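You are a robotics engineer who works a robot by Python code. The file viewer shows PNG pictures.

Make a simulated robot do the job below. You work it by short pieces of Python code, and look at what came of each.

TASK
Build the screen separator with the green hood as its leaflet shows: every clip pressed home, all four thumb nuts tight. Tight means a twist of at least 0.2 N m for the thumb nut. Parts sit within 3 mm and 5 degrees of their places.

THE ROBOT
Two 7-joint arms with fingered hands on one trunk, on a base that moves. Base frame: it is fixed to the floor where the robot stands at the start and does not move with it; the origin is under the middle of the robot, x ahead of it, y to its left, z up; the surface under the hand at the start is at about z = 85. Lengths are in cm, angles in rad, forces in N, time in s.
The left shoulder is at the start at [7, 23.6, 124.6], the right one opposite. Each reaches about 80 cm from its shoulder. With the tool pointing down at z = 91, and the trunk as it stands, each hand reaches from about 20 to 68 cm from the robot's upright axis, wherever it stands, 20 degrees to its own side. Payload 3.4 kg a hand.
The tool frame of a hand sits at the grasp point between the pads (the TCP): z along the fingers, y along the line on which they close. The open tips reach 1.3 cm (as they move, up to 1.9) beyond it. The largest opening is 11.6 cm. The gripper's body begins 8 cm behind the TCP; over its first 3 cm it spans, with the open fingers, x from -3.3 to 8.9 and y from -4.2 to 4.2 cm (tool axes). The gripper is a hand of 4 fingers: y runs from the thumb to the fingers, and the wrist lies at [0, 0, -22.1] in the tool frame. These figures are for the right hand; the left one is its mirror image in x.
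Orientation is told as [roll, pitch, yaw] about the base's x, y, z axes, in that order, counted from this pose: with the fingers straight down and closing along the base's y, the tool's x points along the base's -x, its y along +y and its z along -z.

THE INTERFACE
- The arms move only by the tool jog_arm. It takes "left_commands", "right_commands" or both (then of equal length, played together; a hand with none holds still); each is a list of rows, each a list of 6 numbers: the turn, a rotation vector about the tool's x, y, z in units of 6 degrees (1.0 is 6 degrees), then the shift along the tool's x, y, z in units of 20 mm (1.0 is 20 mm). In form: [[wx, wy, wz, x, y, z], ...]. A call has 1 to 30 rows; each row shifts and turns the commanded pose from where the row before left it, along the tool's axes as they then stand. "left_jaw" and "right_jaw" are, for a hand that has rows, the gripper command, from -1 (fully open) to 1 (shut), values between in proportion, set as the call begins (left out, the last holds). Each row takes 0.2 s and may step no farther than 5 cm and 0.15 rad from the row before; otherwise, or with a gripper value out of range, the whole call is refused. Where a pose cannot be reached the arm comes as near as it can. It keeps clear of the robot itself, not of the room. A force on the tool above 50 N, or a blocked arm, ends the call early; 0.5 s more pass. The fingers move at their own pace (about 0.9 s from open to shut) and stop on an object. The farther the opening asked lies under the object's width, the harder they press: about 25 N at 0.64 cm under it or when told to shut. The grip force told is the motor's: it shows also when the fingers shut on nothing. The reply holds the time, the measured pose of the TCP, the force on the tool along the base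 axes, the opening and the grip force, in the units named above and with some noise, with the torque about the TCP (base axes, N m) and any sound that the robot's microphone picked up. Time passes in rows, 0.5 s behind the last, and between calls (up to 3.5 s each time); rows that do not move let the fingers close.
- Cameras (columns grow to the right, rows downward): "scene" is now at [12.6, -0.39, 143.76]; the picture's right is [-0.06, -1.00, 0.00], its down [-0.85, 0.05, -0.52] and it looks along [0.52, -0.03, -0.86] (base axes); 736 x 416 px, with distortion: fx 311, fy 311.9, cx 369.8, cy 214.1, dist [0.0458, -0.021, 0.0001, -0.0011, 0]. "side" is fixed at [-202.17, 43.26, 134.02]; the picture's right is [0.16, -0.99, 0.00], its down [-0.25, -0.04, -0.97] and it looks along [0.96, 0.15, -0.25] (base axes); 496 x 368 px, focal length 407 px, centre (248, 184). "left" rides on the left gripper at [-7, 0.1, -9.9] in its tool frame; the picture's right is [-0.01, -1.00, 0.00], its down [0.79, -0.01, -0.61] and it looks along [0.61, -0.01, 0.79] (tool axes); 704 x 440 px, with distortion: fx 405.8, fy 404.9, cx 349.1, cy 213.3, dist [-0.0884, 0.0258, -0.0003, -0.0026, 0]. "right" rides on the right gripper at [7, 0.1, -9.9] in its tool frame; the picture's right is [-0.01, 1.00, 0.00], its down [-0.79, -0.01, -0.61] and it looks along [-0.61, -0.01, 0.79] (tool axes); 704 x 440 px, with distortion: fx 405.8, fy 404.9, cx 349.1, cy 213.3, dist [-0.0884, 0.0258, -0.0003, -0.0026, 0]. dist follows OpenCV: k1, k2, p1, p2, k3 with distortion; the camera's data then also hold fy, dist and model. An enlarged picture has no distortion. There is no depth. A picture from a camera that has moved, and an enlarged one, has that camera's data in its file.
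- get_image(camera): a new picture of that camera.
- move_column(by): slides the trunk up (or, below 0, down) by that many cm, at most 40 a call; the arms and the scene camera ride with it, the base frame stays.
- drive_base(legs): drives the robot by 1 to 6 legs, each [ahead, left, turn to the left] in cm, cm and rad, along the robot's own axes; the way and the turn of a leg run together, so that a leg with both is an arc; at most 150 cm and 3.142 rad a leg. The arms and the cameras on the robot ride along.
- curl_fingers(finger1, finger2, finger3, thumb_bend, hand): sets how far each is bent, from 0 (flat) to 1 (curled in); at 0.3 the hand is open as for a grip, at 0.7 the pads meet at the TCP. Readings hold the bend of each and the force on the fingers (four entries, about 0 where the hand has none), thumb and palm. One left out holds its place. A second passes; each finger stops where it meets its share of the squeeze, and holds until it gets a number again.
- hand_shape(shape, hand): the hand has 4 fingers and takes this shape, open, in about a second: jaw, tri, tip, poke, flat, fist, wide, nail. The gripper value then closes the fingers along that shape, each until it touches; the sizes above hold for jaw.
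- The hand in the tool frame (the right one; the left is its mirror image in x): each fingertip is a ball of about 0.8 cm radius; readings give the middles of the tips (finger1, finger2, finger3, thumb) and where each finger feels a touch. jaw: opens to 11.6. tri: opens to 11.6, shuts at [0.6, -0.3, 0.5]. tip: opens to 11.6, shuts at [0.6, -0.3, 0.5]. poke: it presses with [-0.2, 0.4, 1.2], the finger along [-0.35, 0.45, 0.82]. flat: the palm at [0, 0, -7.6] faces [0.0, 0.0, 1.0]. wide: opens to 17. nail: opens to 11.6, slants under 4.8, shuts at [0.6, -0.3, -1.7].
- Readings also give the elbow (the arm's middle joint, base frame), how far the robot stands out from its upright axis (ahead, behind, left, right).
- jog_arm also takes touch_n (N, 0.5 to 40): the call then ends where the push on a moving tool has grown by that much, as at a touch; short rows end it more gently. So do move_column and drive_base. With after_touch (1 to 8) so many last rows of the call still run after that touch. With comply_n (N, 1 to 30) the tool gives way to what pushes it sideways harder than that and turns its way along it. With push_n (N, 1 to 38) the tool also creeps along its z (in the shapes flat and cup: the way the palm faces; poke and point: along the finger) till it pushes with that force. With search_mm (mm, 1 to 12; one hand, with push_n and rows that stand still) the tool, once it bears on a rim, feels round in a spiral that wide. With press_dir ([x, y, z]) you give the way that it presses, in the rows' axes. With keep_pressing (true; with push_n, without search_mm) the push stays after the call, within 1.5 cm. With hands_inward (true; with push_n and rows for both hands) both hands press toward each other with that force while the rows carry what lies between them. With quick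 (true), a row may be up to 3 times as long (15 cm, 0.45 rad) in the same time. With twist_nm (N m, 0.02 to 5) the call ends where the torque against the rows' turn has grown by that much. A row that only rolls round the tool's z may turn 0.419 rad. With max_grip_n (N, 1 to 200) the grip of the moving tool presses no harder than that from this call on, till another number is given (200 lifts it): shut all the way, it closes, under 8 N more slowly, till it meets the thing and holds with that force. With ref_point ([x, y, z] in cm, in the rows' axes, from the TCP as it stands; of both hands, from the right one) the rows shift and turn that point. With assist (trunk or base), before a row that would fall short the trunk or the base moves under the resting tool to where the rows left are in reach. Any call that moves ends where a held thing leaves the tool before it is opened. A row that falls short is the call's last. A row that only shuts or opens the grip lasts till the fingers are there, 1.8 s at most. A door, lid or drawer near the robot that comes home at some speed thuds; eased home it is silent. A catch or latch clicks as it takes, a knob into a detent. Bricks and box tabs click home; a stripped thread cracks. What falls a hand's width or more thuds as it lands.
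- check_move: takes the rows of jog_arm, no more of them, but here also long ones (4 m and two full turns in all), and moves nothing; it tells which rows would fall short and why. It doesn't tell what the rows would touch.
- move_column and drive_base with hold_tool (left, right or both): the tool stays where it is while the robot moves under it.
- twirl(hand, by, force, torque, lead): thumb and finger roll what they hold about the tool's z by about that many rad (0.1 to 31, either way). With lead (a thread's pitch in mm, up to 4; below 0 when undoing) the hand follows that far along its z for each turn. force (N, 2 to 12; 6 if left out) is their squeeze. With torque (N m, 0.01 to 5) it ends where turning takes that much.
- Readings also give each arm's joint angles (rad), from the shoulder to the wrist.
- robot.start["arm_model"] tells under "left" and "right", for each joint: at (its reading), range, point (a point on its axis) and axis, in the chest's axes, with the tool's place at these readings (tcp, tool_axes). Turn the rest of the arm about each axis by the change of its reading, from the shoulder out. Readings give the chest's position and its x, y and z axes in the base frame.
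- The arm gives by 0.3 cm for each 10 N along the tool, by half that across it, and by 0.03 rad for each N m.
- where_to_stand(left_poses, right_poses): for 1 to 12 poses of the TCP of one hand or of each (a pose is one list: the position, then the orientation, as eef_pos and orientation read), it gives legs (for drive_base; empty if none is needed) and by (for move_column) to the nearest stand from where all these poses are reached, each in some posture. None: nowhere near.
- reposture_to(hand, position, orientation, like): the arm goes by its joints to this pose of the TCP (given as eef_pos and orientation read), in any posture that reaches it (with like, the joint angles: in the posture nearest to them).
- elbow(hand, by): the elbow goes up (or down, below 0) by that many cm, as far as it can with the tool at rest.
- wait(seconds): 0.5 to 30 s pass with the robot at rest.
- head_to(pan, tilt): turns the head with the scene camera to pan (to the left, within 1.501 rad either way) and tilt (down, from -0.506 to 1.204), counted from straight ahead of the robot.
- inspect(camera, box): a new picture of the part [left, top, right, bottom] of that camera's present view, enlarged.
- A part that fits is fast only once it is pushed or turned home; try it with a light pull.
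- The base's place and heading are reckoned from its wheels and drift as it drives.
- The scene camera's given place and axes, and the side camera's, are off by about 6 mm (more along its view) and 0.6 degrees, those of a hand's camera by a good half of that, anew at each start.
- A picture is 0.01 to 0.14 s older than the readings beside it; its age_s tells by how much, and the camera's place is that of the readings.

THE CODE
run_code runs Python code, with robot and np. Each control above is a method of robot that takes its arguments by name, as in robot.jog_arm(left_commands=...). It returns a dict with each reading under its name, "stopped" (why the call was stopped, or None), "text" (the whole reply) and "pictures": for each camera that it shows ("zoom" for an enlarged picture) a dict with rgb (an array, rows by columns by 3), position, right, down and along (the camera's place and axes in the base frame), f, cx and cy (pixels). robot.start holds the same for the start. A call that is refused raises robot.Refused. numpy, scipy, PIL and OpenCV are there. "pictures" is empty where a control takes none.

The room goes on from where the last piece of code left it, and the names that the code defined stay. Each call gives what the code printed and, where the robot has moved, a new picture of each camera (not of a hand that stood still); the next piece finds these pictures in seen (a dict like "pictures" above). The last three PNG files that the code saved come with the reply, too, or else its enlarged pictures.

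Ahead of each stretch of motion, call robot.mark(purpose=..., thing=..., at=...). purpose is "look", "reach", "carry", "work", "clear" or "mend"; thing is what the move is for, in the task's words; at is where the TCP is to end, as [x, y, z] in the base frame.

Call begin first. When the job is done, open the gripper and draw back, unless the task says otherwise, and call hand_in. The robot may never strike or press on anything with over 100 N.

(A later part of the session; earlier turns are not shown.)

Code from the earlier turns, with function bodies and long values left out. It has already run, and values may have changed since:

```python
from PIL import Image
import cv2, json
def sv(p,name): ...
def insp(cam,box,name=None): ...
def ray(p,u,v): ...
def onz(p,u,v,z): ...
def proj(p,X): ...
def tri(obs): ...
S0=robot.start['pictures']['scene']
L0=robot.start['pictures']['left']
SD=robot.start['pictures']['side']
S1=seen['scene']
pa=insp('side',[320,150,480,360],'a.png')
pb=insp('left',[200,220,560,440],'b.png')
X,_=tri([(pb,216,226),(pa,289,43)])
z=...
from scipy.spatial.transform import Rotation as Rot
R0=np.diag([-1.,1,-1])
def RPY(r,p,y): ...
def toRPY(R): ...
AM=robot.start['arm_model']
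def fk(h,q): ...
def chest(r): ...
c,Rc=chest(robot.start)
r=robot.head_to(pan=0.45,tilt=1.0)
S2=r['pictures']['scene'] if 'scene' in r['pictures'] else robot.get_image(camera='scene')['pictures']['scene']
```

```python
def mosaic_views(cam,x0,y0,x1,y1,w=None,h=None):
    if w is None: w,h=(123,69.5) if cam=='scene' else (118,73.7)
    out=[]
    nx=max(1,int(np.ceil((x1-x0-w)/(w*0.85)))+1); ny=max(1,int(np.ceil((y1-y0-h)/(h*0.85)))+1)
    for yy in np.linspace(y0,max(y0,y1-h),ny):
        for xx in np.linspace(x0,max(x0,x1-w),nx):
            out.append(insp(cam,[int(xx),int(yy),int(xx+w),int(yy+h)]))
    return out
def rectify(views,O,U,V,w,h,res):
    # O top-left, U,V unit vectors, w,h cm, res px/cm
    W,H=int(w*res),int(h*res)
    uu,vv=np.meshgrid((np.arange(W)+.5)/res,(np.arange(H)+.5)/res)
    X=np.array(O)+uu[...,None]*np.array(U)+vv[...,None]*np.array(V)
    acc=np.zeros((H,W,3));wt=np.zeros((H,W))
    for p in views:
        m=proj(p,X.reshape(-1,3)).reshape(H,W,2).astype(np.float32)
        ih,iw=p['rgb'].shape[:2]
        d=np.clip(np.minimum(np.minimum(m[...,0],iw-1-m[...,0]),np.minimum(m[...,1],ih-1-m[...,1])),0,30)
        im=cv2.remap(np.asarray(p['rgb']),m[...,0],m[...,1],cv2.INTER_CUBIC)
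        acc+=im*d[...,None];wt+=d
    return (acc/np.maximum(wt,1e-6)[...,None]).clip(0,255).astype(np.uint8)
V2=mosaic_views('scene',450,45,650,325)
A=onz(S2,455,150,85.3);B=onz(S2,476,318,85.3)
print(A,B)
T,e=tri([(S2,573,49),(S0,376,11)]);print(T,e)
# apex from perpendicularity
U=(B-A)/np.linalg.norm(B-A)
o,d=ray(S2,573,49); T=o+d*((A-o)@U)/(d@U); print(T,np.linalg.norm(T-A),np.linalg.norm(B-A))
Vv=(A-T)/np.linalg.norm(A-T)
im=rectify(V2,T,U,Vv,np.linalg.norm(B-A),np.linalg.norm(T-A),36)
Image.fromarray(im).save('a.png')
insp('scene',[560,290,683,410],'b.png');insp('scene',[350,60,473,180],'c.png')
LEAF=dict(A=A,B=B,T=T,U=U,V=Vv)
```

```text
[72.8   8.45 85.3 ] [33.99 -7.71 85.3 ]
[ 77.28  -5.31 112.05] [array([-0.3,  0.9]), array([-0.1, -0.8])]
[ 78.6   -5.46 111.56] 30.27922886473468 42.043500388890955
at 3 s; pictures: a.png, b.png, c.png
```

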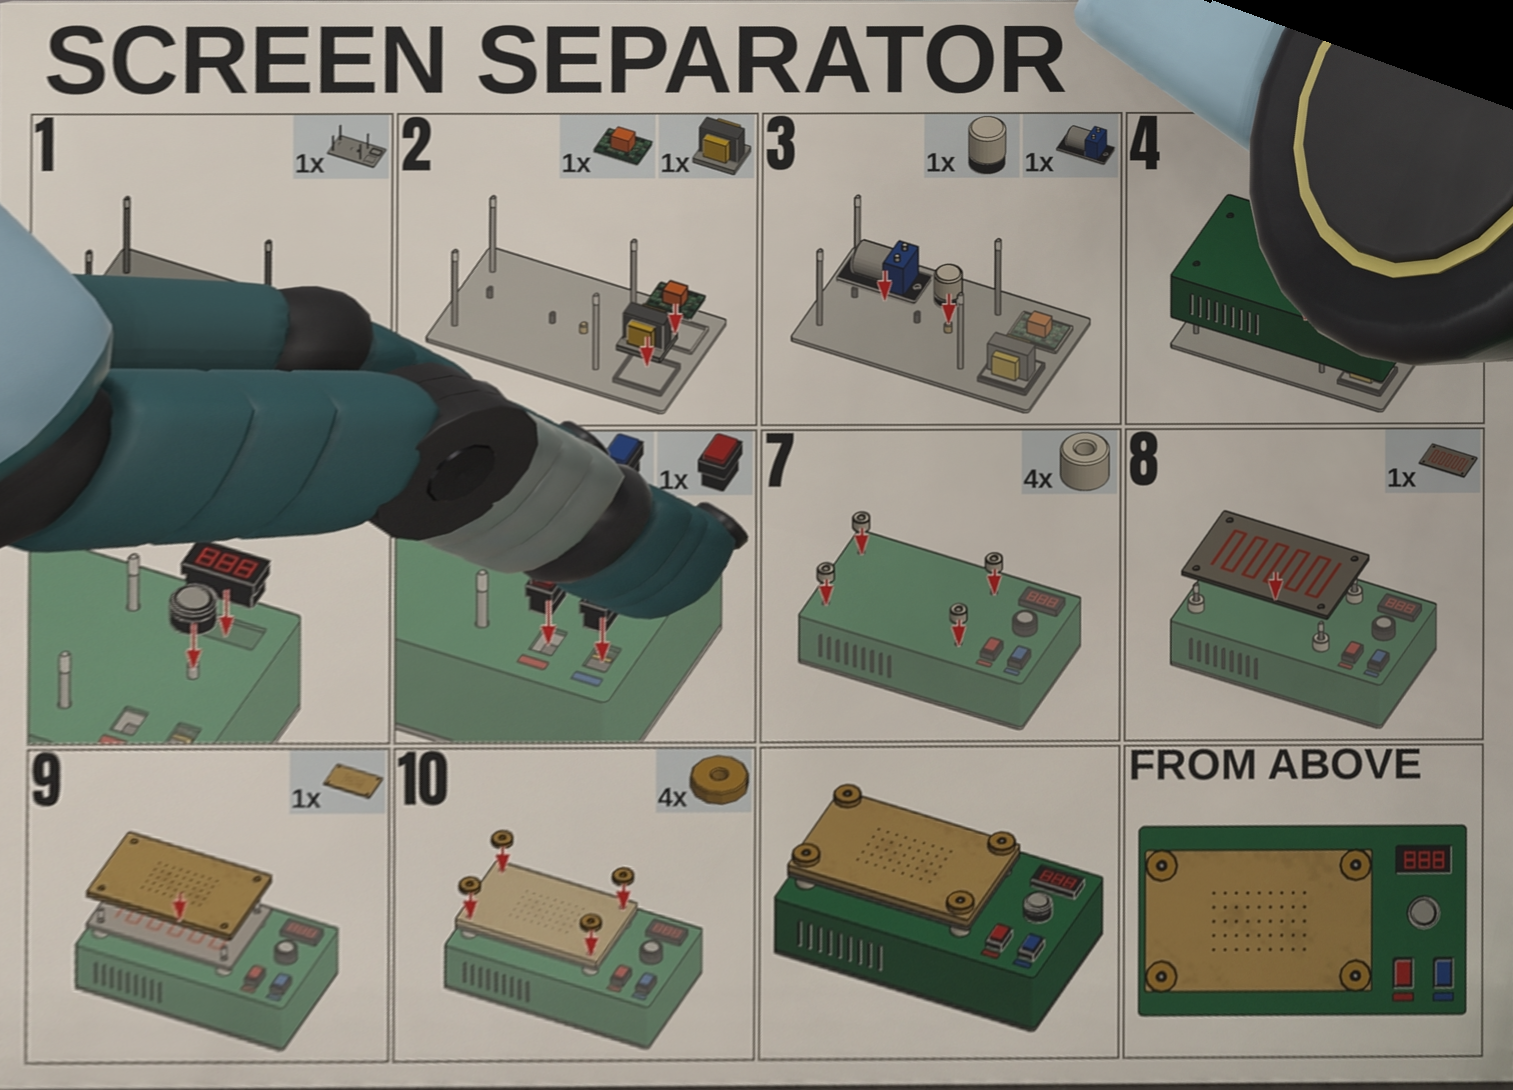

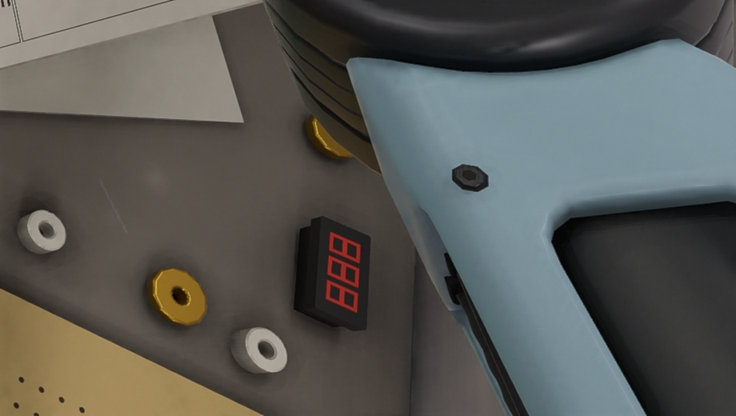

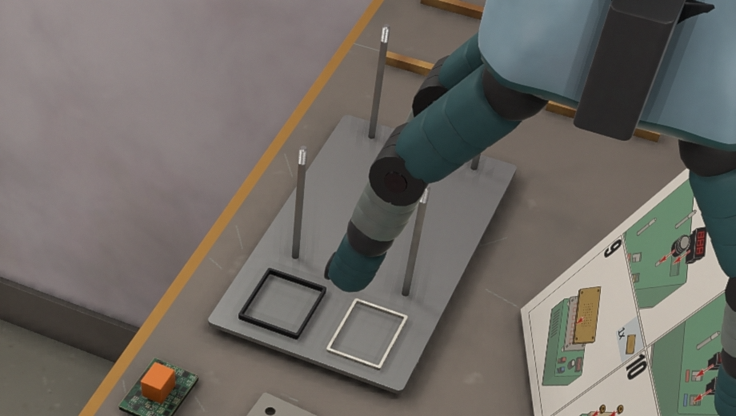

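```python
pa=insp('side',[400,135,483,197],'a.png');pb=insp('side',[315,130,398,192],'b.png')
pc=insp('scene',[350,60,473,180])
print('jar',onz(SD,431.3,162.9,85.2))
for n,(u,v) in dict(NL=(208,323),NR=(402,392),FR=(517,166),FL=(344,114),rodNL=(296,257),rodNR=(406,294),rodFL=(372,137),rodFR=(474,169)).items(): print(n,onz(pc,u,v,85.9))
def height(p,base,u,v):
    o,d=ray(p,u,v); t=((base[:2]-o[:2])@d[:2])/(d[:2]@d[:2]); return (o+t*d)
print(height(pc,onz(pc,296,257,85.9),303,149),height(pc,onz(pc,372,137,85.9),385,29))
print('nut4',onz(S2,611,329,86),'display',onz(S2,613,368,87))
insp('right',[470,0,704,440],'c.png')
```

```text
jar [ 47.29 -26.73  85.2 ]
NL [61.29 28.28 85.9 ]
NR [61.33 13.42 85.9 ]
FR [87.43 13.48 85.9 ]
FL [87.48 28.51 85.9 ]
rodNL [70.21 25.29 85.9 ]
rodNR [70.2  16.47 85.9 ]
rodFL [85.73 25.3  85.9 ]
rodFR [85.58 16.47 85.9 ]
[70.19 25.35 95.61] [85.69 25.42 95.44]
nut4 [ 42.35 -29.23  86.  ] display [ 35.4  -29.33  87.  ]
at 3 s; pictures: a.png, b.png, c.png
```

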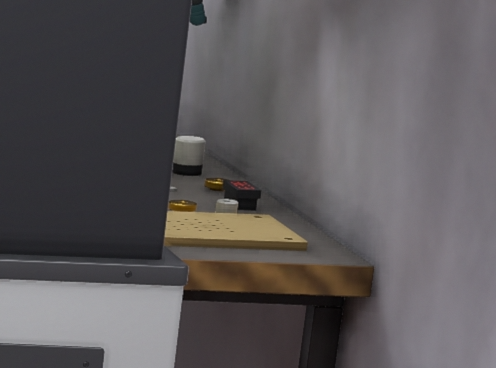

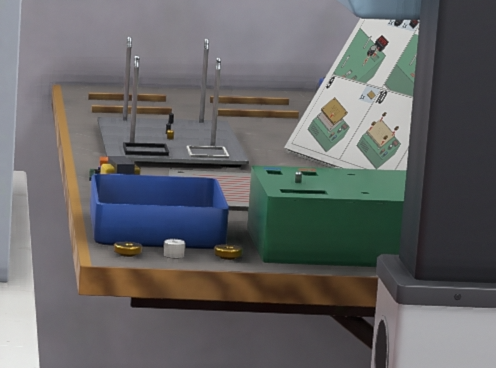

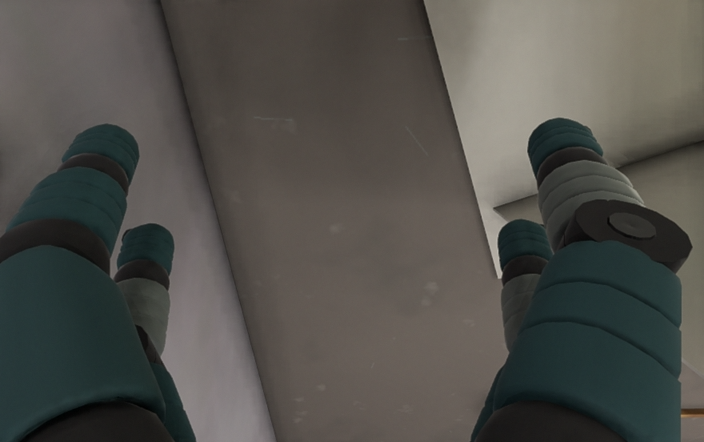

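```python
LAST={'r':r}
def upd(r):
    if 'left_eef_pos' in r: LAST['r']=r
    return r
def pose(h):
    r=LAST['r']; return np.array(r[h+'_eef_pos'],float),RPY(*r[h+'_orientation'])
def brief(r,hs=('left','right')):
    print('t',r['time'],'stopped:',r['stopped'],'| base',r['robot x, y, heading'],'chest z',r['chest position'][2])
    for h in hs:
        print(' ',h,'pos',r[h+'_eef_pos'],'ori',r[h+'_orientation'],'F',r[h+'_force'],'M',r[h+'_moment'],'open',r[h+'_opening'],'grip',r[h+'_gripper_force'])
        print('    q',r[h+'_joint angles'],'elbow',r[h+'_elbow'],'ff',r[h+'_finger forces'])
    known=('time','left_','right_','trunk travel','robot x','stands out','chest ','head pan')
    for l in r['text'].split('\n'):
        if l and not l.startswith(known): print('  >>',l)
        elif l.startswith(('left_','right_')) and not any(l.startswith(h+'_'+k) for h in('left','right') for k in ('eef_pos','orientation','force:','moment','opening','gripper_force','shape','bend','finger forces','fingertips','joint angles','elbow')): print('  >>',l)
def path(p0,Ra,wps,step=3.0,rstep=0.12,blend=3.0,n=None,ease=True):
    """poses through waypoints [(p,R)], corners rounded"""
    P=[np.array(p0,float)];Rs=[Ra]
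    for p,R in wps:
        P.append(np.array(p,float) if p is not None else P[-1]);Rs.append(R if R is not None else Rs[-1])
    L=[max(np.linalg.norm(P[i+1]-P[i])/step,Rot.from_matrix(Rs[i].T@Rs[i+1]).magnitude()/rstep,1e-6) for i in range(len(P)-1)]
    S=np.r_[0,np.cumsum(L)]
    def at(s):
        s=min(max(s,0),S[-1]);i=min(np.searchsorted(S,s,side='right')-1,len(L)-1);t=(s-S[i])/L[i]
        return P[i]+(P[i+1]-P[i])*t, Rs[i]@Rot.from_rotvec(Rot.from_matrix(Rs[i].T@Rs[i+1]).as_rotvec()*t).as_matrix()
    def sm(s):
        w=min(blend/step,s,S[-1]-s)
        if w<1e-6 or len(L)==1: return at(s)
        A=[at(s+k*w) for k in np.linspace(-1,1,7)]
        return np.mean([a[0] for a in A],0),Rot.from_matrix([a[1] for a in A]).mean().as_matrix()
    if n is None: n=max(1,int(np.ceil(S[-1]+(1.5 if ease and S[-1]>1.5 else 0))))
    w=np.ones(n)
    if ease and n>=4: w[0]=.55;w[-1]=.35;w[-2]=.75
    ss=np.cumsum(w)/w.sum()*S[-1]
    return [sm(s) for s in ss]
def torows(p,R,poses):
    rows=[]
    for q,Q in poses:
        rows.append([float(x) for x in np.r_[Rot.from_matrix(R.T@Q).as_rotvec()/np.radians(6),R.T@(q-p)/2]]);p,R=q,Q
    return rows
def plan(h,wps,start=None,**k):
    p,R=start if start is not None else pose(h)
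    return torows(p,R,path(p,R,wps,**k))
def jog(h,rows,jaw=None,show=True,**kw):
    a={h+'_commands':rows}
    if jaw is not None: a[h+'_jaw']=float(jaw)
    r=upd(robot.jog_arm(**a,**kw))
    if show: brief(r,(h,))
    return r
def chk(h,rows):
    t=robot.check_move(**{h+'_commands':rows})['text'];print(t);return t
def jawfor(w,full=11.6): return float(np.clip(1-2*w/full,-1,1))
rows=plan('left',[([52,21,110],RPY(0,0,0))])
chk('left',rows)
robot.mark(purpose='reach',thing='base plate',at=[52,21,110])
r=jog('left',rows)
```

```text
every row is in reach
left fingertips at the last pose, as now bent (base frame): [[53.7, 27.6, 109.6], [49.9, 27.6, 109.6], [50.0, 14.4, 109.6], [53.8, 14.4, 109.6]]
t 6.2 stopped: None | base [0.27, 0.21, -0.002] chest z 124.51
  left pos [51.87, 20.95, 110.03] ori [0.0, -0.001, -0.002] F [0.5, 0.0, 0.0] M [0.0, -0.03, 0.0] open 11.58 grip 0.1
    q [1.698, 0.761, -1.506, 1.552, -1.484, 1.723, -0.77] elbow [28.62, 40.26, 127.6] ff [0.0, 0.1, 0.0, 0.0, 0.1, 0.0]
  >> left joints allow a turn about the tool's z of: [2.094, -3.84]
at 6 s; pictures: scene, left, side
```

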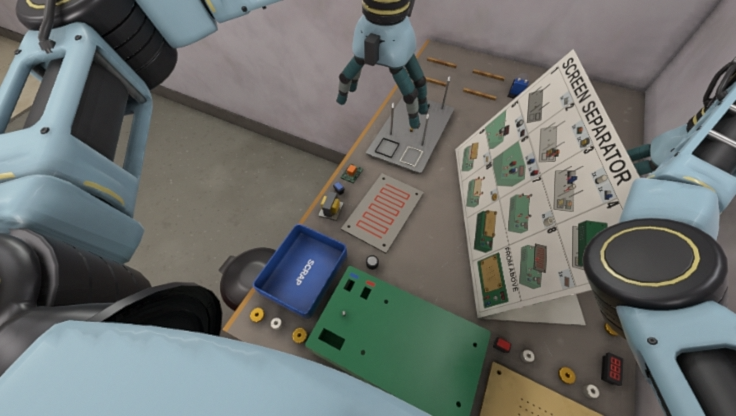

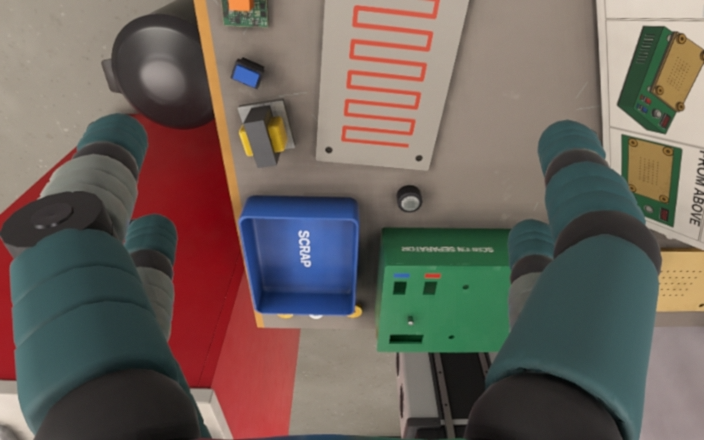

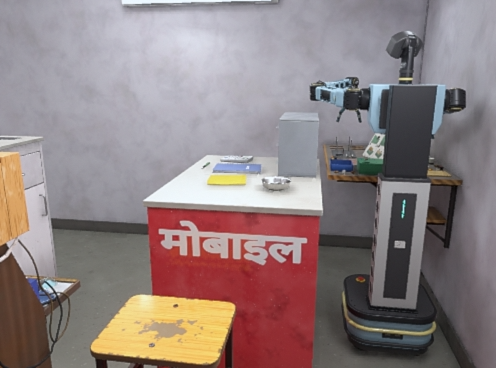

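```python
S3=seen['scene'];L3=seen['left']
pp=insp('scene',[470,55,560,115],'a.png')
V3=mosaic_views('scene',450,45,650,325)
im=rectify(V3,LEAF['T'],LEAF['U'],LEAF['V'],42,20,40);Image.fromarray(im).save('b.png')
ph=insp('scene',[300,5,460,150],'c.png')
```

```text
at 6 s; pictures: a.png, b.png, c.png
```

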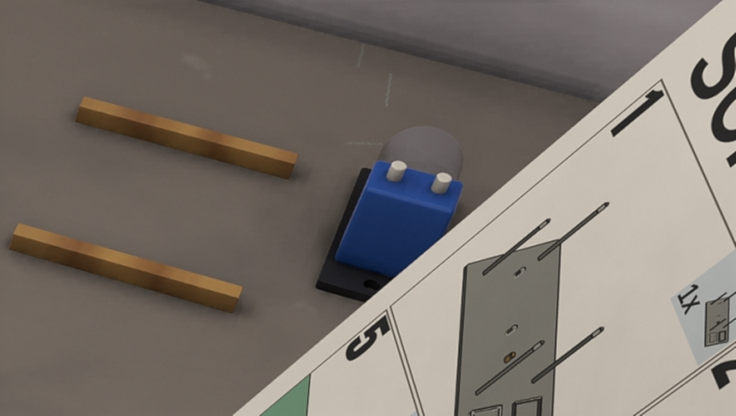

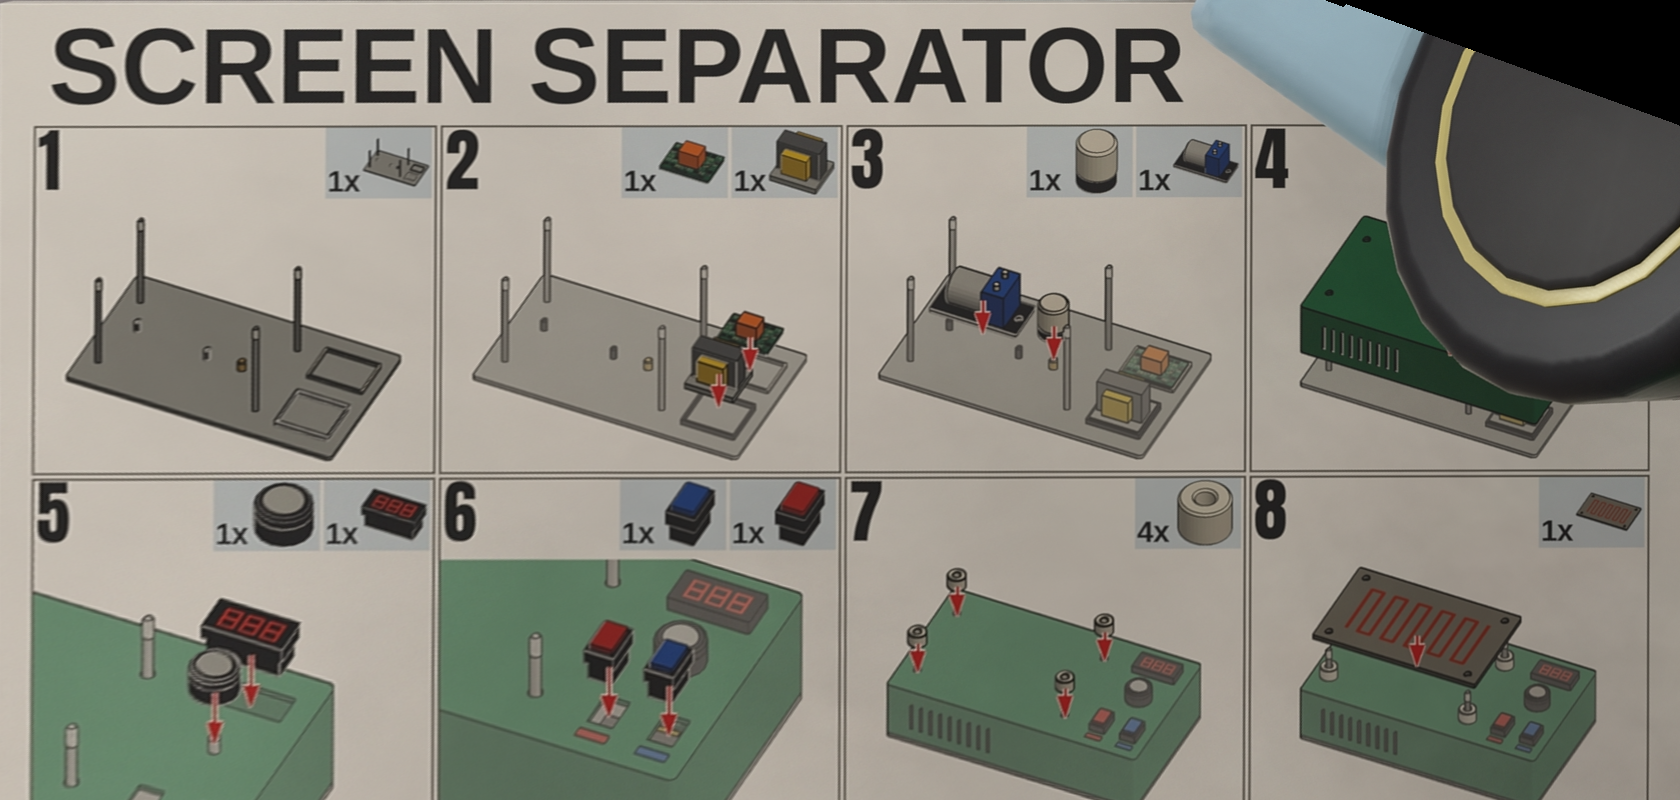

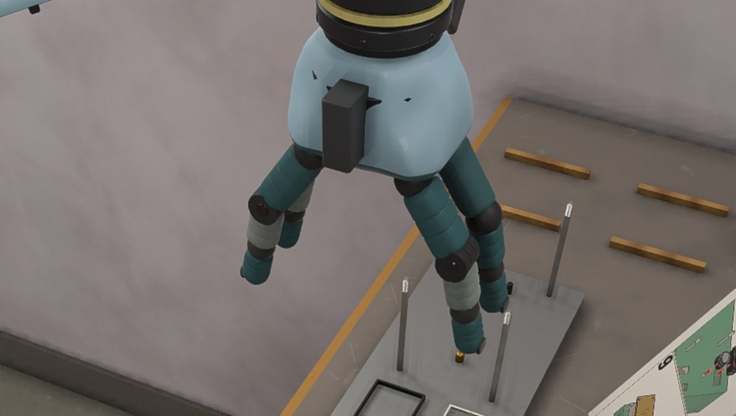

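```python
c1=onz(pp,317,289,85.2);print('pump base NL',c1,'FL top',onz(pp,361,169,85.6),'hole',onz(pp,371,284,85.6))
b=onz(pp,337,260,85.6);print('block bottom NL',b,'top',height(pp,b,368,176))
print('battens',[onz(pp,u,v,85.2) for u,v in [(10,247),(234,312),(76,121),(290,179)]])
print('table far edge',onz(pp,596,100,85.2),onz(pp,230,7,85.2))
l1=insp('left',[200,0,480,180],'a.png');l2=insp('left',[340,170,560,360],'b.png')
s1=insp('scene',[310,150,440,280],'c.png')
```

```text
pump base NL [99.35  1.29 85.2 ] FL top [107.74   1.4   85.6 ] hole [100.05  -0.65  85.6 ]
block bottom NL [101.02   0.97  85.6 ] top [101.02   1.17  89.48]
battens [array([96.46, 13.66, 85.2 ]), array([96.36,  4.05, 85.2 ]), array([106.38,  13.61,  85.2 ]), array([106.33,   4.02,  85.2 ])]
table far edge [118.11  -7.07  85.2 ] [118.22   9.57  85.2 ]
at 6 s; pictures: a.png, b.png, c.png
```

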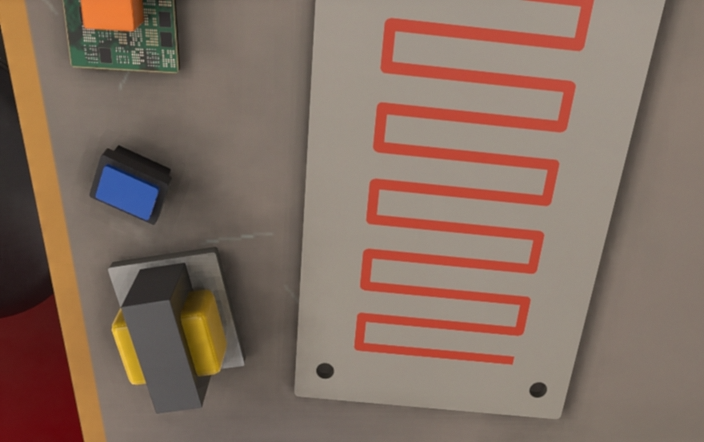

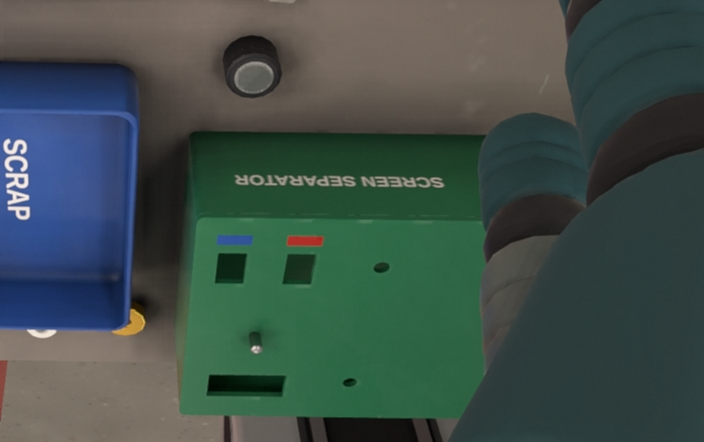

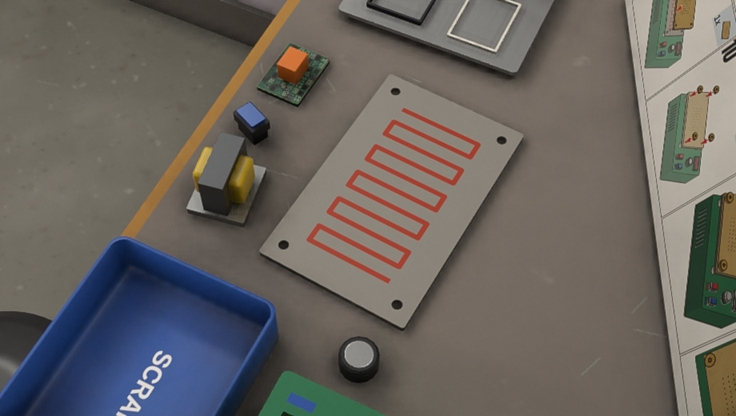

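```python
def jac(h,q):
    m=AM[h]; R=np.eye(3); t=np.zeros(3); P=[];A=[]
    for i in range(7):
        a=np.array(m['axis'][i]);a=a/np.linalg.norm(a); p=np.array(m['point'][i])
        P.append(R@p+t);A.append(R@a)
        Ri=Rot.from_rotvec(a*(q[i]-m['at'][i])).as_matrix()
        t=R@(p-Ri@p)+t; R=R@Ri
    p=R@np.array(m['tcp'])+t; Rt=R@np.array(m['tool_axes']).T
    J=np.array([np.r_[np.cross(A[i],p-P[i])/100,A[i]] for i in range(7)]).T
    return p,Rt,J,P
def track(h,q,poses,c,Rc,W=None,it=4):
    q=np.array(q,float);out=[];rg=np.array(AM[h]['range'])
    for p,R in poses:
        pl=Rc.T@(p-c);Rl=Rc.T@R
        for k in range(it):
            pp_,Rt,J,P=jac(h,q)
            e=np.r_[(pl-pp_)/100,Rot.from_matrix(Rl@Rt.T).as_rotvec()]
            Wi=np.eye(7) if W is None else np.diag(W)
            q=q+Wi@J.T@np.linalg.solve(J@Wi@J.T+1e-5*np.eye(6),e)
            q=np.clip(q,rg[:,0],rg[:,1])
        pp_,Rt,J,P=jac(h,q)
        out.append((q.copy(),c+Rc@P[3],c+Rc@P[5],np.linalg.norm(pl-pp_)))
    return out
q0=robot.start['left_joint angles'];c,Rc=chest(robot.start)
p0,R_,_=fk('left',q0)
ps=path(c+Rc@p0,Rc@R_,[(c+Rc@p0+[11,15.8,-7.7],RPY(0,0,0))],step=0.5)
o=track('left',q0,ps,c,Rc);print(o[-1])
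np.set_printoptions(precision=2,suppress=True,linewidth=160)
for h in ('left','right'):
    print(h,[x for x in fk(h,np.zeros(7))[2]],fk(h,np.zeros(7))[0])
print(LAST['r']['text'])
```

```text
(array([ 1.56,  0.75, -1.32,  1.56, -1.58,  1.82, -0.77]), array([ 28.97,  40.23, 125.07]), array([ 51.48,  21.01, 132.37]), np.float64(5.200206902708419e-14))
left [array([ 6.58, 16.91,  0.03]), array([ 6.58, 23.6 ,  0.03]), array([ 6.61, 23.6 , -8.17]), array([  9.55,  23.61, -27.31]), array([  6.71,  23.61, -37.02]), array([  6.78,  23.61, -57.67]), array([  6.8 ,  23.62, -63.17])] [  6.86  23.61 -79.82]
right [array([  6.58, -16.93,   0.03]), array([  6.58, -23.62,   0.03]), array([  6.6 , -23.62,  -8.17]), array([  9.53, -23.62, -27.31]), array([  6.7 , -23.62, -37.03]), array([  6.77, -23.62, -57.67]), array([  6.79, -23.62, -63.17])] [  6.85 -23.62 -79.81]
time: 6.2
left_eef_pos: [51.87, 20.95, 110.03]
left_orientation: [0.0, -0.001, -0.002]
left_force: [0.5, 0.0, 0.0]
left_moment: [0.0, -0.03, 0.0]
left_opening: 11.58
left_gripper_force: 0.1
left_shape: jaw
left_bend: [0.3, 0.3, 0.3, 0.3]
left_finger forces: [0.0, 0.1, 0.0, 0.0, 0.1, 0.0]
left_fingertips: [[-1.87, 6.6, 0.51], [1.93, 6.58, 0.46], [1.81, -6.67, 0.43], [-1.9, -6.61, 0.46]]
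left_joint angles: [1.698, 0.761, -1.506, 1.552, -1.484, 1.723, -0.77]
left_elbow: [28.62, 40.26, 127.6]
right_eef_pos: [60.78, -23.45, 100.1]
right_orientation: [0.001, 0.002, 0.0]
right_force: [0.1, -0.2, 0.0]
right_moment: [-0.03, 0.03, -0.03]
right_opening: 11.61
right_gripper_force: 0.1
right_shape: jaw
right_bend: [0.3, 0.3, 0.3, 0.3]
right_finger forces: [0.0, 0.0, 0.0, 0.0, 0.0, 0.0]
right_fingertips: [[1.9, 6.62, 0.46], [-1.93, 6.66, 0.5], [-1.87, -6.59, 0.42], [1.95, -6.57, 0.43]]
right_joint angles: [1.182, -0.398, 0.815, 0.993, 2.215, 1.822, 1.201]
right_elbow: [31.86, -15.1, 116.59]
left joints allow a turn about the tool's z of: [2.094, -3.84]
trunk travel left (down, up): [-75.3, 18.7]
robot x, y, heading: [0.27, 0.21, -0.002]
stands out: [65.5, 26.3, 47.2, 31.1]
chest position: [0.46, 0.11, 124.51]
chest axes: [[1.0, 0.0, -0.0035], [0.0, 1.0, -0.0007], [0.0035, 0.0007, 1.0]]
head pan, tilt: [0.45, 0.998]
at 6 s; pictures: none, as the robot has not moved
```

```python
Rr=robot.start['pictures']['right']
print('wall',onz(Rr,163,0,85.2),onz(Rr,278,439,85.2),'foot edge',onz(Rr,441,0,85.3),onz(Rr,517,280,85.3))
b1=onz(SD,278,176,93.4);b2=onz(SD,316,177,93.4);print('box',b1,b2,height(SD,b2,319,121))
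print(tri([(S1,188,84),(SD,285,112)]))
print('counter',[onz(SD,u,v,93.4) for u,v in [(322,209),(144,200),(318,157)]])
print('counter from L3',onz(L3,213,390,93.4),onz(L3,135,118,0),onz(L3,299,330,0))
print('bin',onz(L3,160,72,0),onz(L3,160,72,30))
insp('side',[330,260,450,360],'a.png');insp('side',[270,20,480,190],'b.png');insp('left',[330,330,520,440],'c.png')
```

```text
wall [ 57.57 -33.92  85.2 ] [112.5  -33.86  85.2 ] foot edge [ 57.76 -18.38  85.3 ] [80.31 -8.67 85.3 ]
box [-33.81  57.02  93.4 ] [-33.09  41.04  93.4 ] [-33.1   40.82 116.86]
(array([  1.48,  57.02, 117.43]), [array([-0.2, -0.5]), array([0.1, 0.1])])
counter [array([-76.46,  39.29,  93.4 ]), array([-76.01,  99.33,  93.4 ]), array([12.19, 39.86, 93.4 ])]
counter from L3 [ 9.78 38.02 93.4 ] [ 5.14 89.41  0.  ] [-104.31   43.58    0.  ]
bin [19.98 77.27  0.  ] [29.73 63.22 30.  ]
at 6 s; pictures: a.png, b.png, c.png
```

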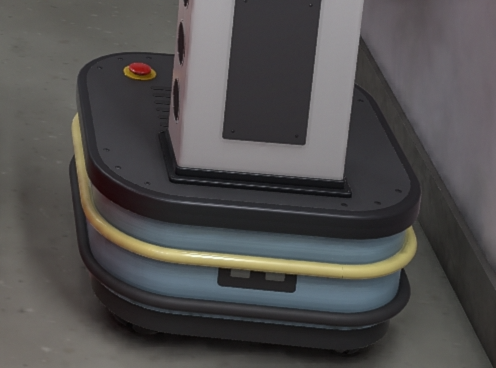

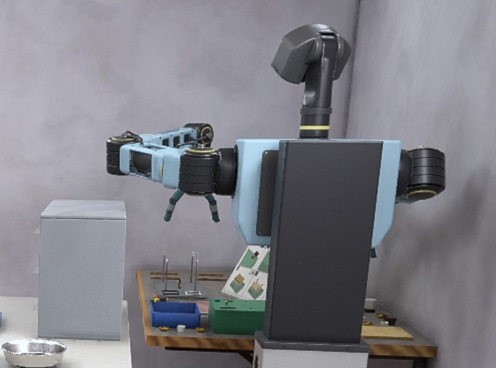

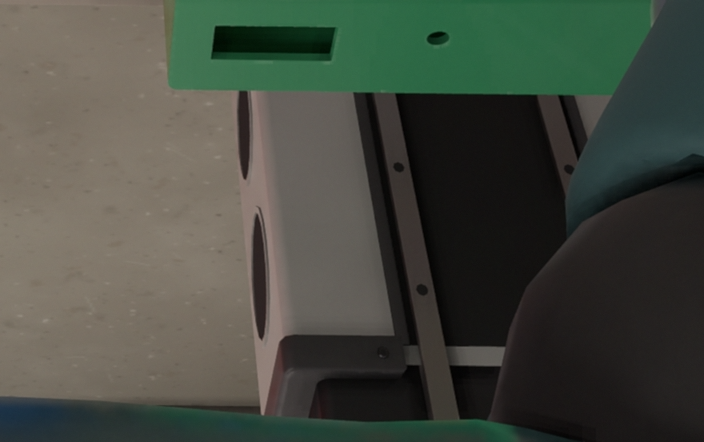

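```python
robot.mark(purpose='look',thing='space above the right arm',at=[60.8,-23.5,100.1])
r=upd(robot.head_to(pan=-0.6,tilt=-0.5))
```

```text
at 8 s; pictures: scene, side
```

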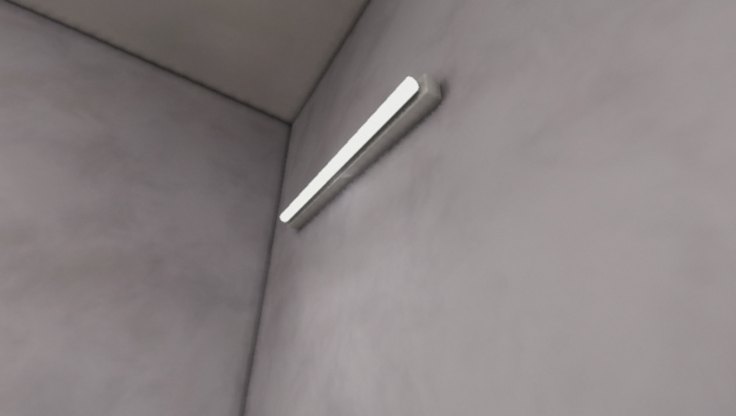

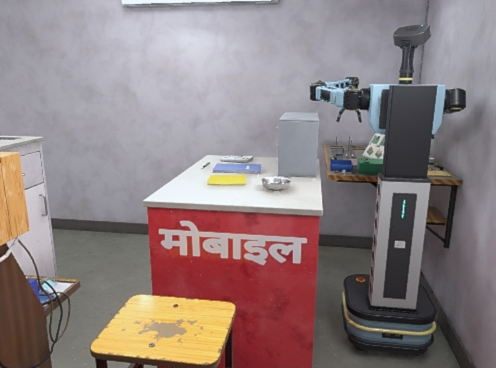

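```python
SU=seen['scene']
def ony(p,u,v,y):
    o,d=ray(p,u,v); return o+d*(y-o[1])/d[1]
print(ony(SU,440,102,-33.9),ony(SU,297,229,-33.9),ony(SU,291,124,-33.9),ony(SU,412,82,-28))
# collision model
def spheres(h,q,c,Rc,openw=11.6):
    p,R,P=fk(h,q); sh,el,wr=P[1],P[3],P[5]; S=[]
    for t in np.linspace(0.25,0.8,4): S.append((sh+(el-sh)*t,5.0,'upper'))
    S.append((el,6.5,'elbow'))
    for t in np.linspace(0.2,0.85,5): S.append((el+(wr-el)*t,4.6,'fore'))
    S.append((wr,5.5,'wrist'))
    sx=1 if h=='right' else -1
    for l,rad,n in (([0,0,-16],4.5,'flange'),([0,0,-10.5],4.5,'palm'),([6.5*sx,0,-10.5],2.8,'cam')): S.append((p+R@np.array(l),rad,n))
    for a in(-1.9,1.9):
        for b in(-1,1):
            S.append((p+R@np.array([a,b*(openw/2+.8),.5]),.8,'tip'));S.append((p+R@np.array([a,b*max(openw/2+.3,3.6),-3.5]),1.3,'knuckle'))
    return [(c+Rc@x,rad,n) for x,rad,n in S]
LA,LB=np.array([72.8,8.45,85.3]),np.array([34,-7.7,85.3]);LT=np.array([78.3,-5.4,111.8])
def dleaf(x):
    U=(LB-LA)/np.linalg.norm(LB-LA);V=(LT-LA);V=V-(V@U)*U;hh=np.linalg.norm(V);V=V/hh
    d=x-LA; return np.linalg.norm(d-np.clip(d@U,0,42.1)*U-np.clip(d@V,0,hh)*V)
def dbox(x,lo,hi): return np.linalg.norm(np.maximum(0,np.maximum(np.array(lo)-x,x-np.array(hi))))
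OBS={'wall':lambda x:x[1]+33.9,'leaf':dleaf,'box':lambda x:dbox(x,[-33,41,93],[2,57,117.5]),'counter':lambda x:dbox(x,[-77,38.5,0],[10,100,93.5]),'lamp':lambda x:dbox(x,[25,-34,186],[100,-26,199])}
def clear(h,q,c,Rc,openw=11.6,obs=None):
    S=spheres(h,q,c,Rc,openw);o={}
    for k,f in (obs or OBS).items():
        o[k]=min((round(float(f(x)-rad),1),n) for x,rad,n in S)
    return o
def stand(x,y,th,z):
    Rz=Rot.from_euler('z',th).as_matrix(); return np.array([x,y,z])+Rz@np.array([0.22,-0.15,0]),Rz@Rot.from_euler('y',0.0035).as_matrix()
r=LAST['r'];c,Rc=chest(r);qa=np.array(r['right_joint angles'])
qp=np.array([2.55,-0.3,0.7,1.1,2.2,0.3,1.2])
for t in np.linspace(0,1,9):
    q=qa+(qp-qa)*t;p,R,P=fk('right',q);print(round(t,2),c+Rc@p,c+Rc@P[3],c+Rc@P[5],clear('right',q,c,Rc))
for th,s in ((-.4,2),(-.7,3),(-.8,3)):
    print(th,clear('right',qp,*stand(8,s,th,116)))
```

```text
[ 35.11 -33.9  197.95] [ 94.86 -33.9  198.65] [119.63 -33.9  261.59] [ 35.21 -28.   198.68]
0.0 [ 60.53 -23.52 100.3 ] [ 31.86 -14.84 116.48] [ 60.47 -23.49 122.44] {'wall': (3.0, 'knuckle'), 'leaf': (2.6, 'fore'), 'box': (56.8, 'elbow'), 'counter': (55.6, 'elbow'), 'lamp': (58.1, 'wrist')}
0.12 [ 67.66 -26.16 111.47] [ 32.96 -15.13 120.83] [ 59.82 -24.14 132.08] {'wall': (0.3, 'tip'), 'leaf': (6.4, 'elbow'), 'box': (57.7, 'elbow'), 'counter': (57.9, 'elbow'), 'lamp': (48.5, 'wrist')}
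0.25 [ 71.88 -28.82 125.13] [ 33.3  -15.42 125.32] [ 57.44 -24.78 141.42] {'wall': (-2.3, 'tip'), 'leaf': (9.6, 'elbow'), 'box': (58.5, 'elbow'), 'counter': (60.3, 'elbow'), 'lamp': (39.1, 'wrist')}
0.38 [ 72.34 -31.36 140.33] [ 32.87 -15.71 129.82] [ 53.41 -25.39 150.15] {'wall': (-4.8, 'tip'), 'leaf': (13.6, 'elbow'), 'box': (58.9, 'upper'), 'counter': (62.6, 'elbow'), 'lamp': (30.4, 'wrist')}
0.5 [ 68.54 -33.68 155.84] [ 31.66 -16.01 134.19] [ 47.88 -25.99 157.98] {'wall': (-7.1, 'tip'), 'leaf': (17.9, 'elbow'), 'box': (59.2, 'upper'), 'counter': (63.9, 'upper'), 'lamp': (22.5, 'wrist')}
0.62 [ 60.43 -35.66 170.31] [ 29.72 -16.3  138.3 ] [ 41.04 -26.57 164.67] {'wall': (-9.0, 'tip'), 'leaf': (22.3, 'elbow'), 'box': (59.5, 'upper'), 'counter': (64.4, 'upper'), 'lamp': (13.3, 'tip')}
0.75 [ 48.44 -37.2  182.4 ] [ 27.09 -16.59 142.03] [ 33.13 -27.13 169.98] {'wall': (-10.4, 'tip'), 'leaf': (26.1, 'upper'), 'box': (59.6, 'upper'), 'counter': (64.9, 'upper'), 'lamp': (0.6, 'tip')}
0.88 [ 33.43 -38.24 191.  ] [ 23.85 -16.89 145.26] [ 24.41 -27.67 173.76] {'wall': (-11.4, 'tip'), 'leaf': (28.4, 'upper'), 'box': (59.7, 'upper'), 'counter': (65.4, 'upper'), 'lamp': (-1.3, 'knuckle')}
1.0 [ 16.57 -38.73 195.31] [ 20.09 -17.18 147.89] [ 15.18 -28.2  175.88] {'wall': (-11.7, 'tip'), 'leaf': (29.7, 'upper'), 'box': (59.8, 'upper'), 'counter': (65.8, 'upper'), 'lamp': (2.0, 'cam')}
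-0.4 {'wall': (-12.1, 'tip'), 'leaf': (26.8, 'upper'), 'box': (58.9, 'upper'), 'counter': (62.1, 'upper'), 'lamp': (9.9, 'knuckle')}
-0.7 {'wall': (-7.8, 'cam'), 'leaf': (32.6, 'elbow'), 'box': (56.6, 'upper'), 'counter': (60.4, 'upper'), 'lamp': (21.4, 'knuckle')}
-0.8 {'wall': (-6.8, 'cam'), 'leaf': (34.5, 'elbow'), 'box': (55.8, 'upper'), 'counter': (59.7, 'upper'), 'lamp': (25.2, 'knuckle')}
at 8 s; pictures: none, as the robot has not moved
```

```python
from scipy.optimize import minimize
def selfclear(h,q,openw=11.6):
    S=spheres(h,q,np.zeros(3),np.eye(3),openw)
    a=min(np.linalg.norm(x-np.array([3,0,20]))-12-rad for x,rad,n in S if n!='upper')
    b=min(dbox(x,[-9,-17,-17],[12.3,17,7])-rad for x,rad,n in S if n!='upper')
    return min(a,b)
def mins(h,q,c,Rc,openw,keys):
    S=spheres(h,q,c,Rc,openw)
    return [min(OBS[k](x)-rad for x,rad,n in S) for k in keys]
def cost(qp):
    J=np.sum((qp-qa)**2*np.array([1,1,.7,.7,.3,.3,.3]))
    for t in (0.1,0.2,0.35,0.5,0.7,0.85,1):
        q=qa+(qp-qa)*t
        w,l,la=mins('right',q,c,Rc,11.6 if t<.3 else 11.6,('wall','leaf','lamp'))
        J+=max(0,min(3+10*t,5)-w)**2+max(0,min(2.6+20*t,6)-l)**2+max(0,12-la)**2*.2+max(0,4-selfclear('right',q))**2
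    for st in ((4,1.5,-.4,124),(8,3,-.8,116),(6,2,-.6,120)):
        w,=mins('right',qp,*stand(*st),11.6,('wall',));J+=max(0,3.5-w)**2
    # keep out of the head camera's view and of the left arm's room
    S=spheres('right',qp,np.zeros(3),np.eye(3))
    J+=sum(max(0,22-(x[2]-rad))**2*.02 for x,rad,n in S if n not in('upper','elbow'))
    return J
rg=np.array(AM['right']['range'])
for x0 in ([2.5,-0.3,-0.1,1.0,2.2,0.8,1.2],[2.4,-0.3,-0.4,0.9,2.6,1.5,1.2]):
    res=minimize(cost,x0,method='SLSQP',bounds=[(a+.08,b-.08) for a,b in rg],options=dict(maxiter=40))
    qp=res.x;print(res.fun,qp)
    for t in np.linspace(0,1,6):
        q=qa+(qp-qa)*t;p,R,P=fk('right',q);cl=clear('right',q,c,Rc);print(round(t,2),c+Rc@p,c+Rc@P[3],c+Rc@P[5],cl['wall'],cl['leaf'],cl['lamp'],round(selfclear('right',q),1))
    print(clear('right',qp,*stand(8,3,-.8,116)))
```

```text
4.163291322717994 [ 2.4  -0.32 -0.01  0.44  2.78 -0.1   1.92]
0.0 [ 60.53 -23.52 100.3 ] [ 31.86 -14.84 116.48] [ 60.47 -23.49 122.44] (3.0, 'knuckle') (2.6, 'fore') (58.1, 'wrist') 12.6
0.2 [ 73.39 -21.64 118.85] [ 33.11 -14.91 123.  ] [ 60.17 -19.   136.41] (4.8, 'tip') (7.5, 'tip') (44.6, 'wrist') 13.9
0.4 [ 77.36 -17.15 142.53] [ 32.67 -14.93 129.57] [ 56.28 -14.69 148.84] (7.5, 'upper') (13.7, 'elbow') (33.3, 'wrist') 13.4
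0.6 [ 71.01 -10.93 165.65] [ 30.62 -14.92 135.76] [ 49.88 -10.85 159.03] (7.5, 'upper') (19.9, 'elbow') (19.0, 'tip') 11.9
0.8 [ 56.33  -4.35 183.36] [ 27.14 -14.88 141.18] [ 42.    -7.76 166.83] (7.5, 'upper') (25.8, 'upper') (14.2, 'knuckle') 9.7
1.0 [ 37.15   1.27 193.18] [ 22.51 -14.83 145.54] [ 33.39  -5.64 172.49] (7.6, 'upper') (28.9, 'upper') (18.9, 'knuckle') 5.7
{'wall': (3.5, 'cam'), 'leaf': (30.5, 'elbow'), 'box': (55.8, 'upper'), 'counter': (59.5, 'upper'), 'lamp': (-0.8, 'tip')}
4.149099769256209 [ 2.45 -0.32  0.11  0.42  2.78 -0.14  1.82]
0.0 [ 60.53 -23.52 100.3 ] [ 31.86 -14.84 116.48] [ 60.47 -23.49 122.44] (3.0, 'knuckle') (2.6, 'fore') (58.1, 'wrist') 12.6
0.2 [ 73.52 -21.64 118.91] [ 33.14 -14.96 123.21] [ 60.23 -19.34 136.47] (4.8, 'tip') (7.6, 'tip') (44.5, 'wrist') 13.9
0.4 [ 77.47 -17.4  142.93] [ 32.62 -15.04 130.01] [ 56.32 -15.38 149.16] (7.5, 'upper') (14.1, 'elbow') (32.8, 'wrist') 13.3
0.6 [ 70.75 -11.73 166.62] [ 30.37 -15.1  136.4 ] [ 49.7  -11.87 159.74] (7.5, 'upper') (20.6, 'elbow') (17.8, 'tip') 11.8
0.8 [ 55.21  -5.92 184.9 ] [ 26.58 -15.13 141.96] [ 41.34  -9.01 167.92] (7.5, 'upper') (26.4, 'upper') (12.4, 'knuckle') 9.3
1.0 [ 34.76  -1.18 194.97] [ 21.55 -15.15 146.34] [ 32.    -6.99 173.79] (7.5, 'upper') (29.2, 'upper') (16.5, 'knuckle') 5.2
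{'wall': (3.5, 'cam'), 'leaf': (31.7, 'elbow'), 'box': (55.7, 'upper'), 'counter': (59.5, 'upper'), 'lamp': (-0.8, 'tip')}
at 8 s; pictures: none, as the robot has not moved
```

```python
def cost(qp):
    J=np.sum((qp-qa)**2*np.array([1,1,.7,.7,.3,.3,.3]))
    for t in (0.1,0.2,0.35,0.5,0.7,0.85,1):
        q=qa+(qp-qa)*t
        w,l,la=mins('right',q,c,Rc,11.6,('wall','leaf','lamp'))
        J+=max(0,min(3+10*t,5)-w)**2+max(0,min(2.6+20*t,6)-l)**2+max(0,12-la)**2*.2+max(0,4-selfclear('right',q))**2
    for st in ((4,1.5,-.4,124.6),(8,3,-.8,124.6)):
        w,la=mins('right',qp,*stand(*st),11.6,('wall','lamp'));J+=max(0,4.5-w)**2+max(0,12-la)**2*.3
    S=spheres('right',qp,np.zeros(3),np.eye(3))
    J+=sum(max(0,24-(x[2]-rad))**2*.02 for x,rad,n in S if n not in('upper','elbow'))
    J+=max(0,.7-qp[3])**2*10
    return J
best=[]
for x0 in ([2.5,-0.3,-0.3,1.0,2.2,0.8,1.2],[2.5,-0.3,-0.6,0.9,1.6,1.0,1.2],[2.6,-0.3,0,0.9,2.7,1.0,1.2]):
    res=minimize(cost,x0,method='SLSQP',bounds=[(a+.08,b-.08) for a,b in rg],options=dict(maxiter=50))
    qp=res.x;print(res.fun,qp);best.append((res.fun,qp))
    for t in np.linspace(0,1,6):
        q=qa+(qp-qa)*t;p,R,P=fk('right',q);cl=clear('right',q,c,Rc);print(round(t,2),c+Rc@p,c+Rc@P[3],c+Rc@P[5],cl['wall'],cl['leaf'],cl['lamp'],round(selfclear('right',q),1))
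    print(clear('right',qp,*stand(8,3,-.8,124.6)))
```

```text
5.53134570566892 [ 2.45 -0.32 -0.7   0.7   2.78  0.22  2.22]
0.0 [ 60.53 -23.52 100.3 ] [ 31.86 -14.84 116.48] [ 60.47 -23.49 122.44] (3.0, 'knuckle') (2.6, 'fore') (58.1, 'wrist') 12.6
0.2 [ 72.35 -21.86 123.29] [ 33.03 -14.6  123.49] [ 58.52 -17.31 139.97] (4.6, 'tip') (8.6, 'elbow') (41.3, 'wrist') 13.8
0.4 [ 72.68 -15.7  149.89] [ 32.27 -14.24 130.32] [ 51.47 -10.6  153.7 ] (7.7, 'upper') (14.7, 'elbow') (30.3, 'wrist') 13.0
0.6 [ 61.89  -5.83 172.26] [ 29.85 -13.82 136.44] [ 42.02  -4.14 162.65] (7.8, 'upper') (21.1, 'elbow') (16.9, 'tip') 11.3
0.8 [ 44.97   5.77 185.18] [ 26.16 -13.42 141.52] [ 32.55   1.38 167.39] (7.9, 'upper') (26.5, 'upper') (23.7, 'knuckle') 8.0
1.0 [ 28.24  16.66 188.15] [ 21.59 -13.11 145.41] [ 24.42   5.4  169.46] (8.0, 'upper') (29.1, 'upper') (30.0, 'wrist') 3.9
{'wall': (5.8, 'elbow'), 'leaf': (36.3, 'elbow'), 'box': (56.5, 'upper'), 'counter': (63.2, 'upper'), 'lamp': (11.8, 'cam')}
5.531802311749981 [ 2.45 -0.32 -0.72  0.7   2.78  0.26  2.22]
0.0 [ 60.53 -23.52 100.3 ] [ 31.86 -14.84 116.48] [ 60.47 -23.49 122.44] (3.0, 'knuckle') (2.6, 'fore') (58.1, 'wrist') 12.6
0.2 [ 72.21 -21.83 123.29] [ 33.03 -14.59 123.49] [ 58.48 -17.25 140.04] (4.7, 'tip') (8.6, 'elbow') (41.3, 'wrist') 13.8
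0.4 [ 72.5  -15.67 149.74] [ 32.26 -14.22 130.31] [ 51.36 -10.46 153.76] (7.7, 'upper') (14.7, 'elbow') (30.3, 'wrist') 13.0
0.6 [ 61.85  -5.82 171.95] [ 29.85 -13.79 136.41] [ 41.86  -3.9  162.63] (7.8, 'upper') (21.1, 'elbow') (17.1, 'tip') 11.3
0.8 [ 45.22   5.77 184.83] [ 26.17 -13.38 141.48] [ 32.42   1.69 167.23] (7.9, 'upper') (26.4, 'upper') (23.8, 'knuckle') 8.0
1.0 [ 28.83  16.66 187.94] [ 21.63 -13.07 145.36] [ 24.43   5.76 169.17] (8.0, 'upper') (29.1, 'upper') (30.4, 'wrist') 3.9
{'wall': (5.8, 'elbow'), 'leaf': (36.2, 'elbow'), 'box': (56.5, 'upper'), 'counter': (63.2, 'upper'), 'lamp': (11.8, 'cam')}
5.532516840751997 [ 2.45 -0.32 -0.73  0.71  2.78  0.3   2.21]
0.0 [ 60.53 -23.52 100.3 ] [ 31.86 -14.84 116.48] [ 60.47 -23.49 122.44] (3.0, 'knuckle') (2.6, 'fore') (58.1, 'wrist') 12.6
0.2 [ 72.07 -21.84 123.28] [ 33.02 -14.59 123.5 ] [ 58.44 -17.26 140.11] (4.6, 'tip') (8.6, 'elbow') (41.2, 'wrist') 13.8
0.4 [ 72.31 -15.75 149.64] [ 32.26 -14.21 130.32] [ 51.24 -10.45 153.87] (7.7, 'upper') (14.7, 'elbow') (30.2, 'wrist') 13.0
0.6 [ 61.73  -5.99 171.78] [ 29.83 -13.78 136.43] [ 41.64  -3.85 162.72] (7.8, 'upper') (21.1, 'elbow') (17.1, 'tip') 11.3
0.8 [ 45.22   5.53 184.71] [ 26.15 -13.37 141.49] [ 32.14   1.81 167.24] (7.9, 'upper') (26.5, 'upper') (23.6, 'knuckle') 8.0
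1.0 [ 28.93  16.44 187.97] [ 21.61 -13.05 145.37] [ 24.13   5.95 169.07] (8.0, 'upper') (29.1, 'upper') (30.7, 'wrist') 3.9
{'wall': (5.8, 'elbow'), 'leaf': (36.2, 'elbow'), 'box': (56.5, 'upper'), 'counter': (63.2, 'upper'), 'lamp': (11.9, 'cam')}
at 8 s; pictures: none, as the robot has not moved
```

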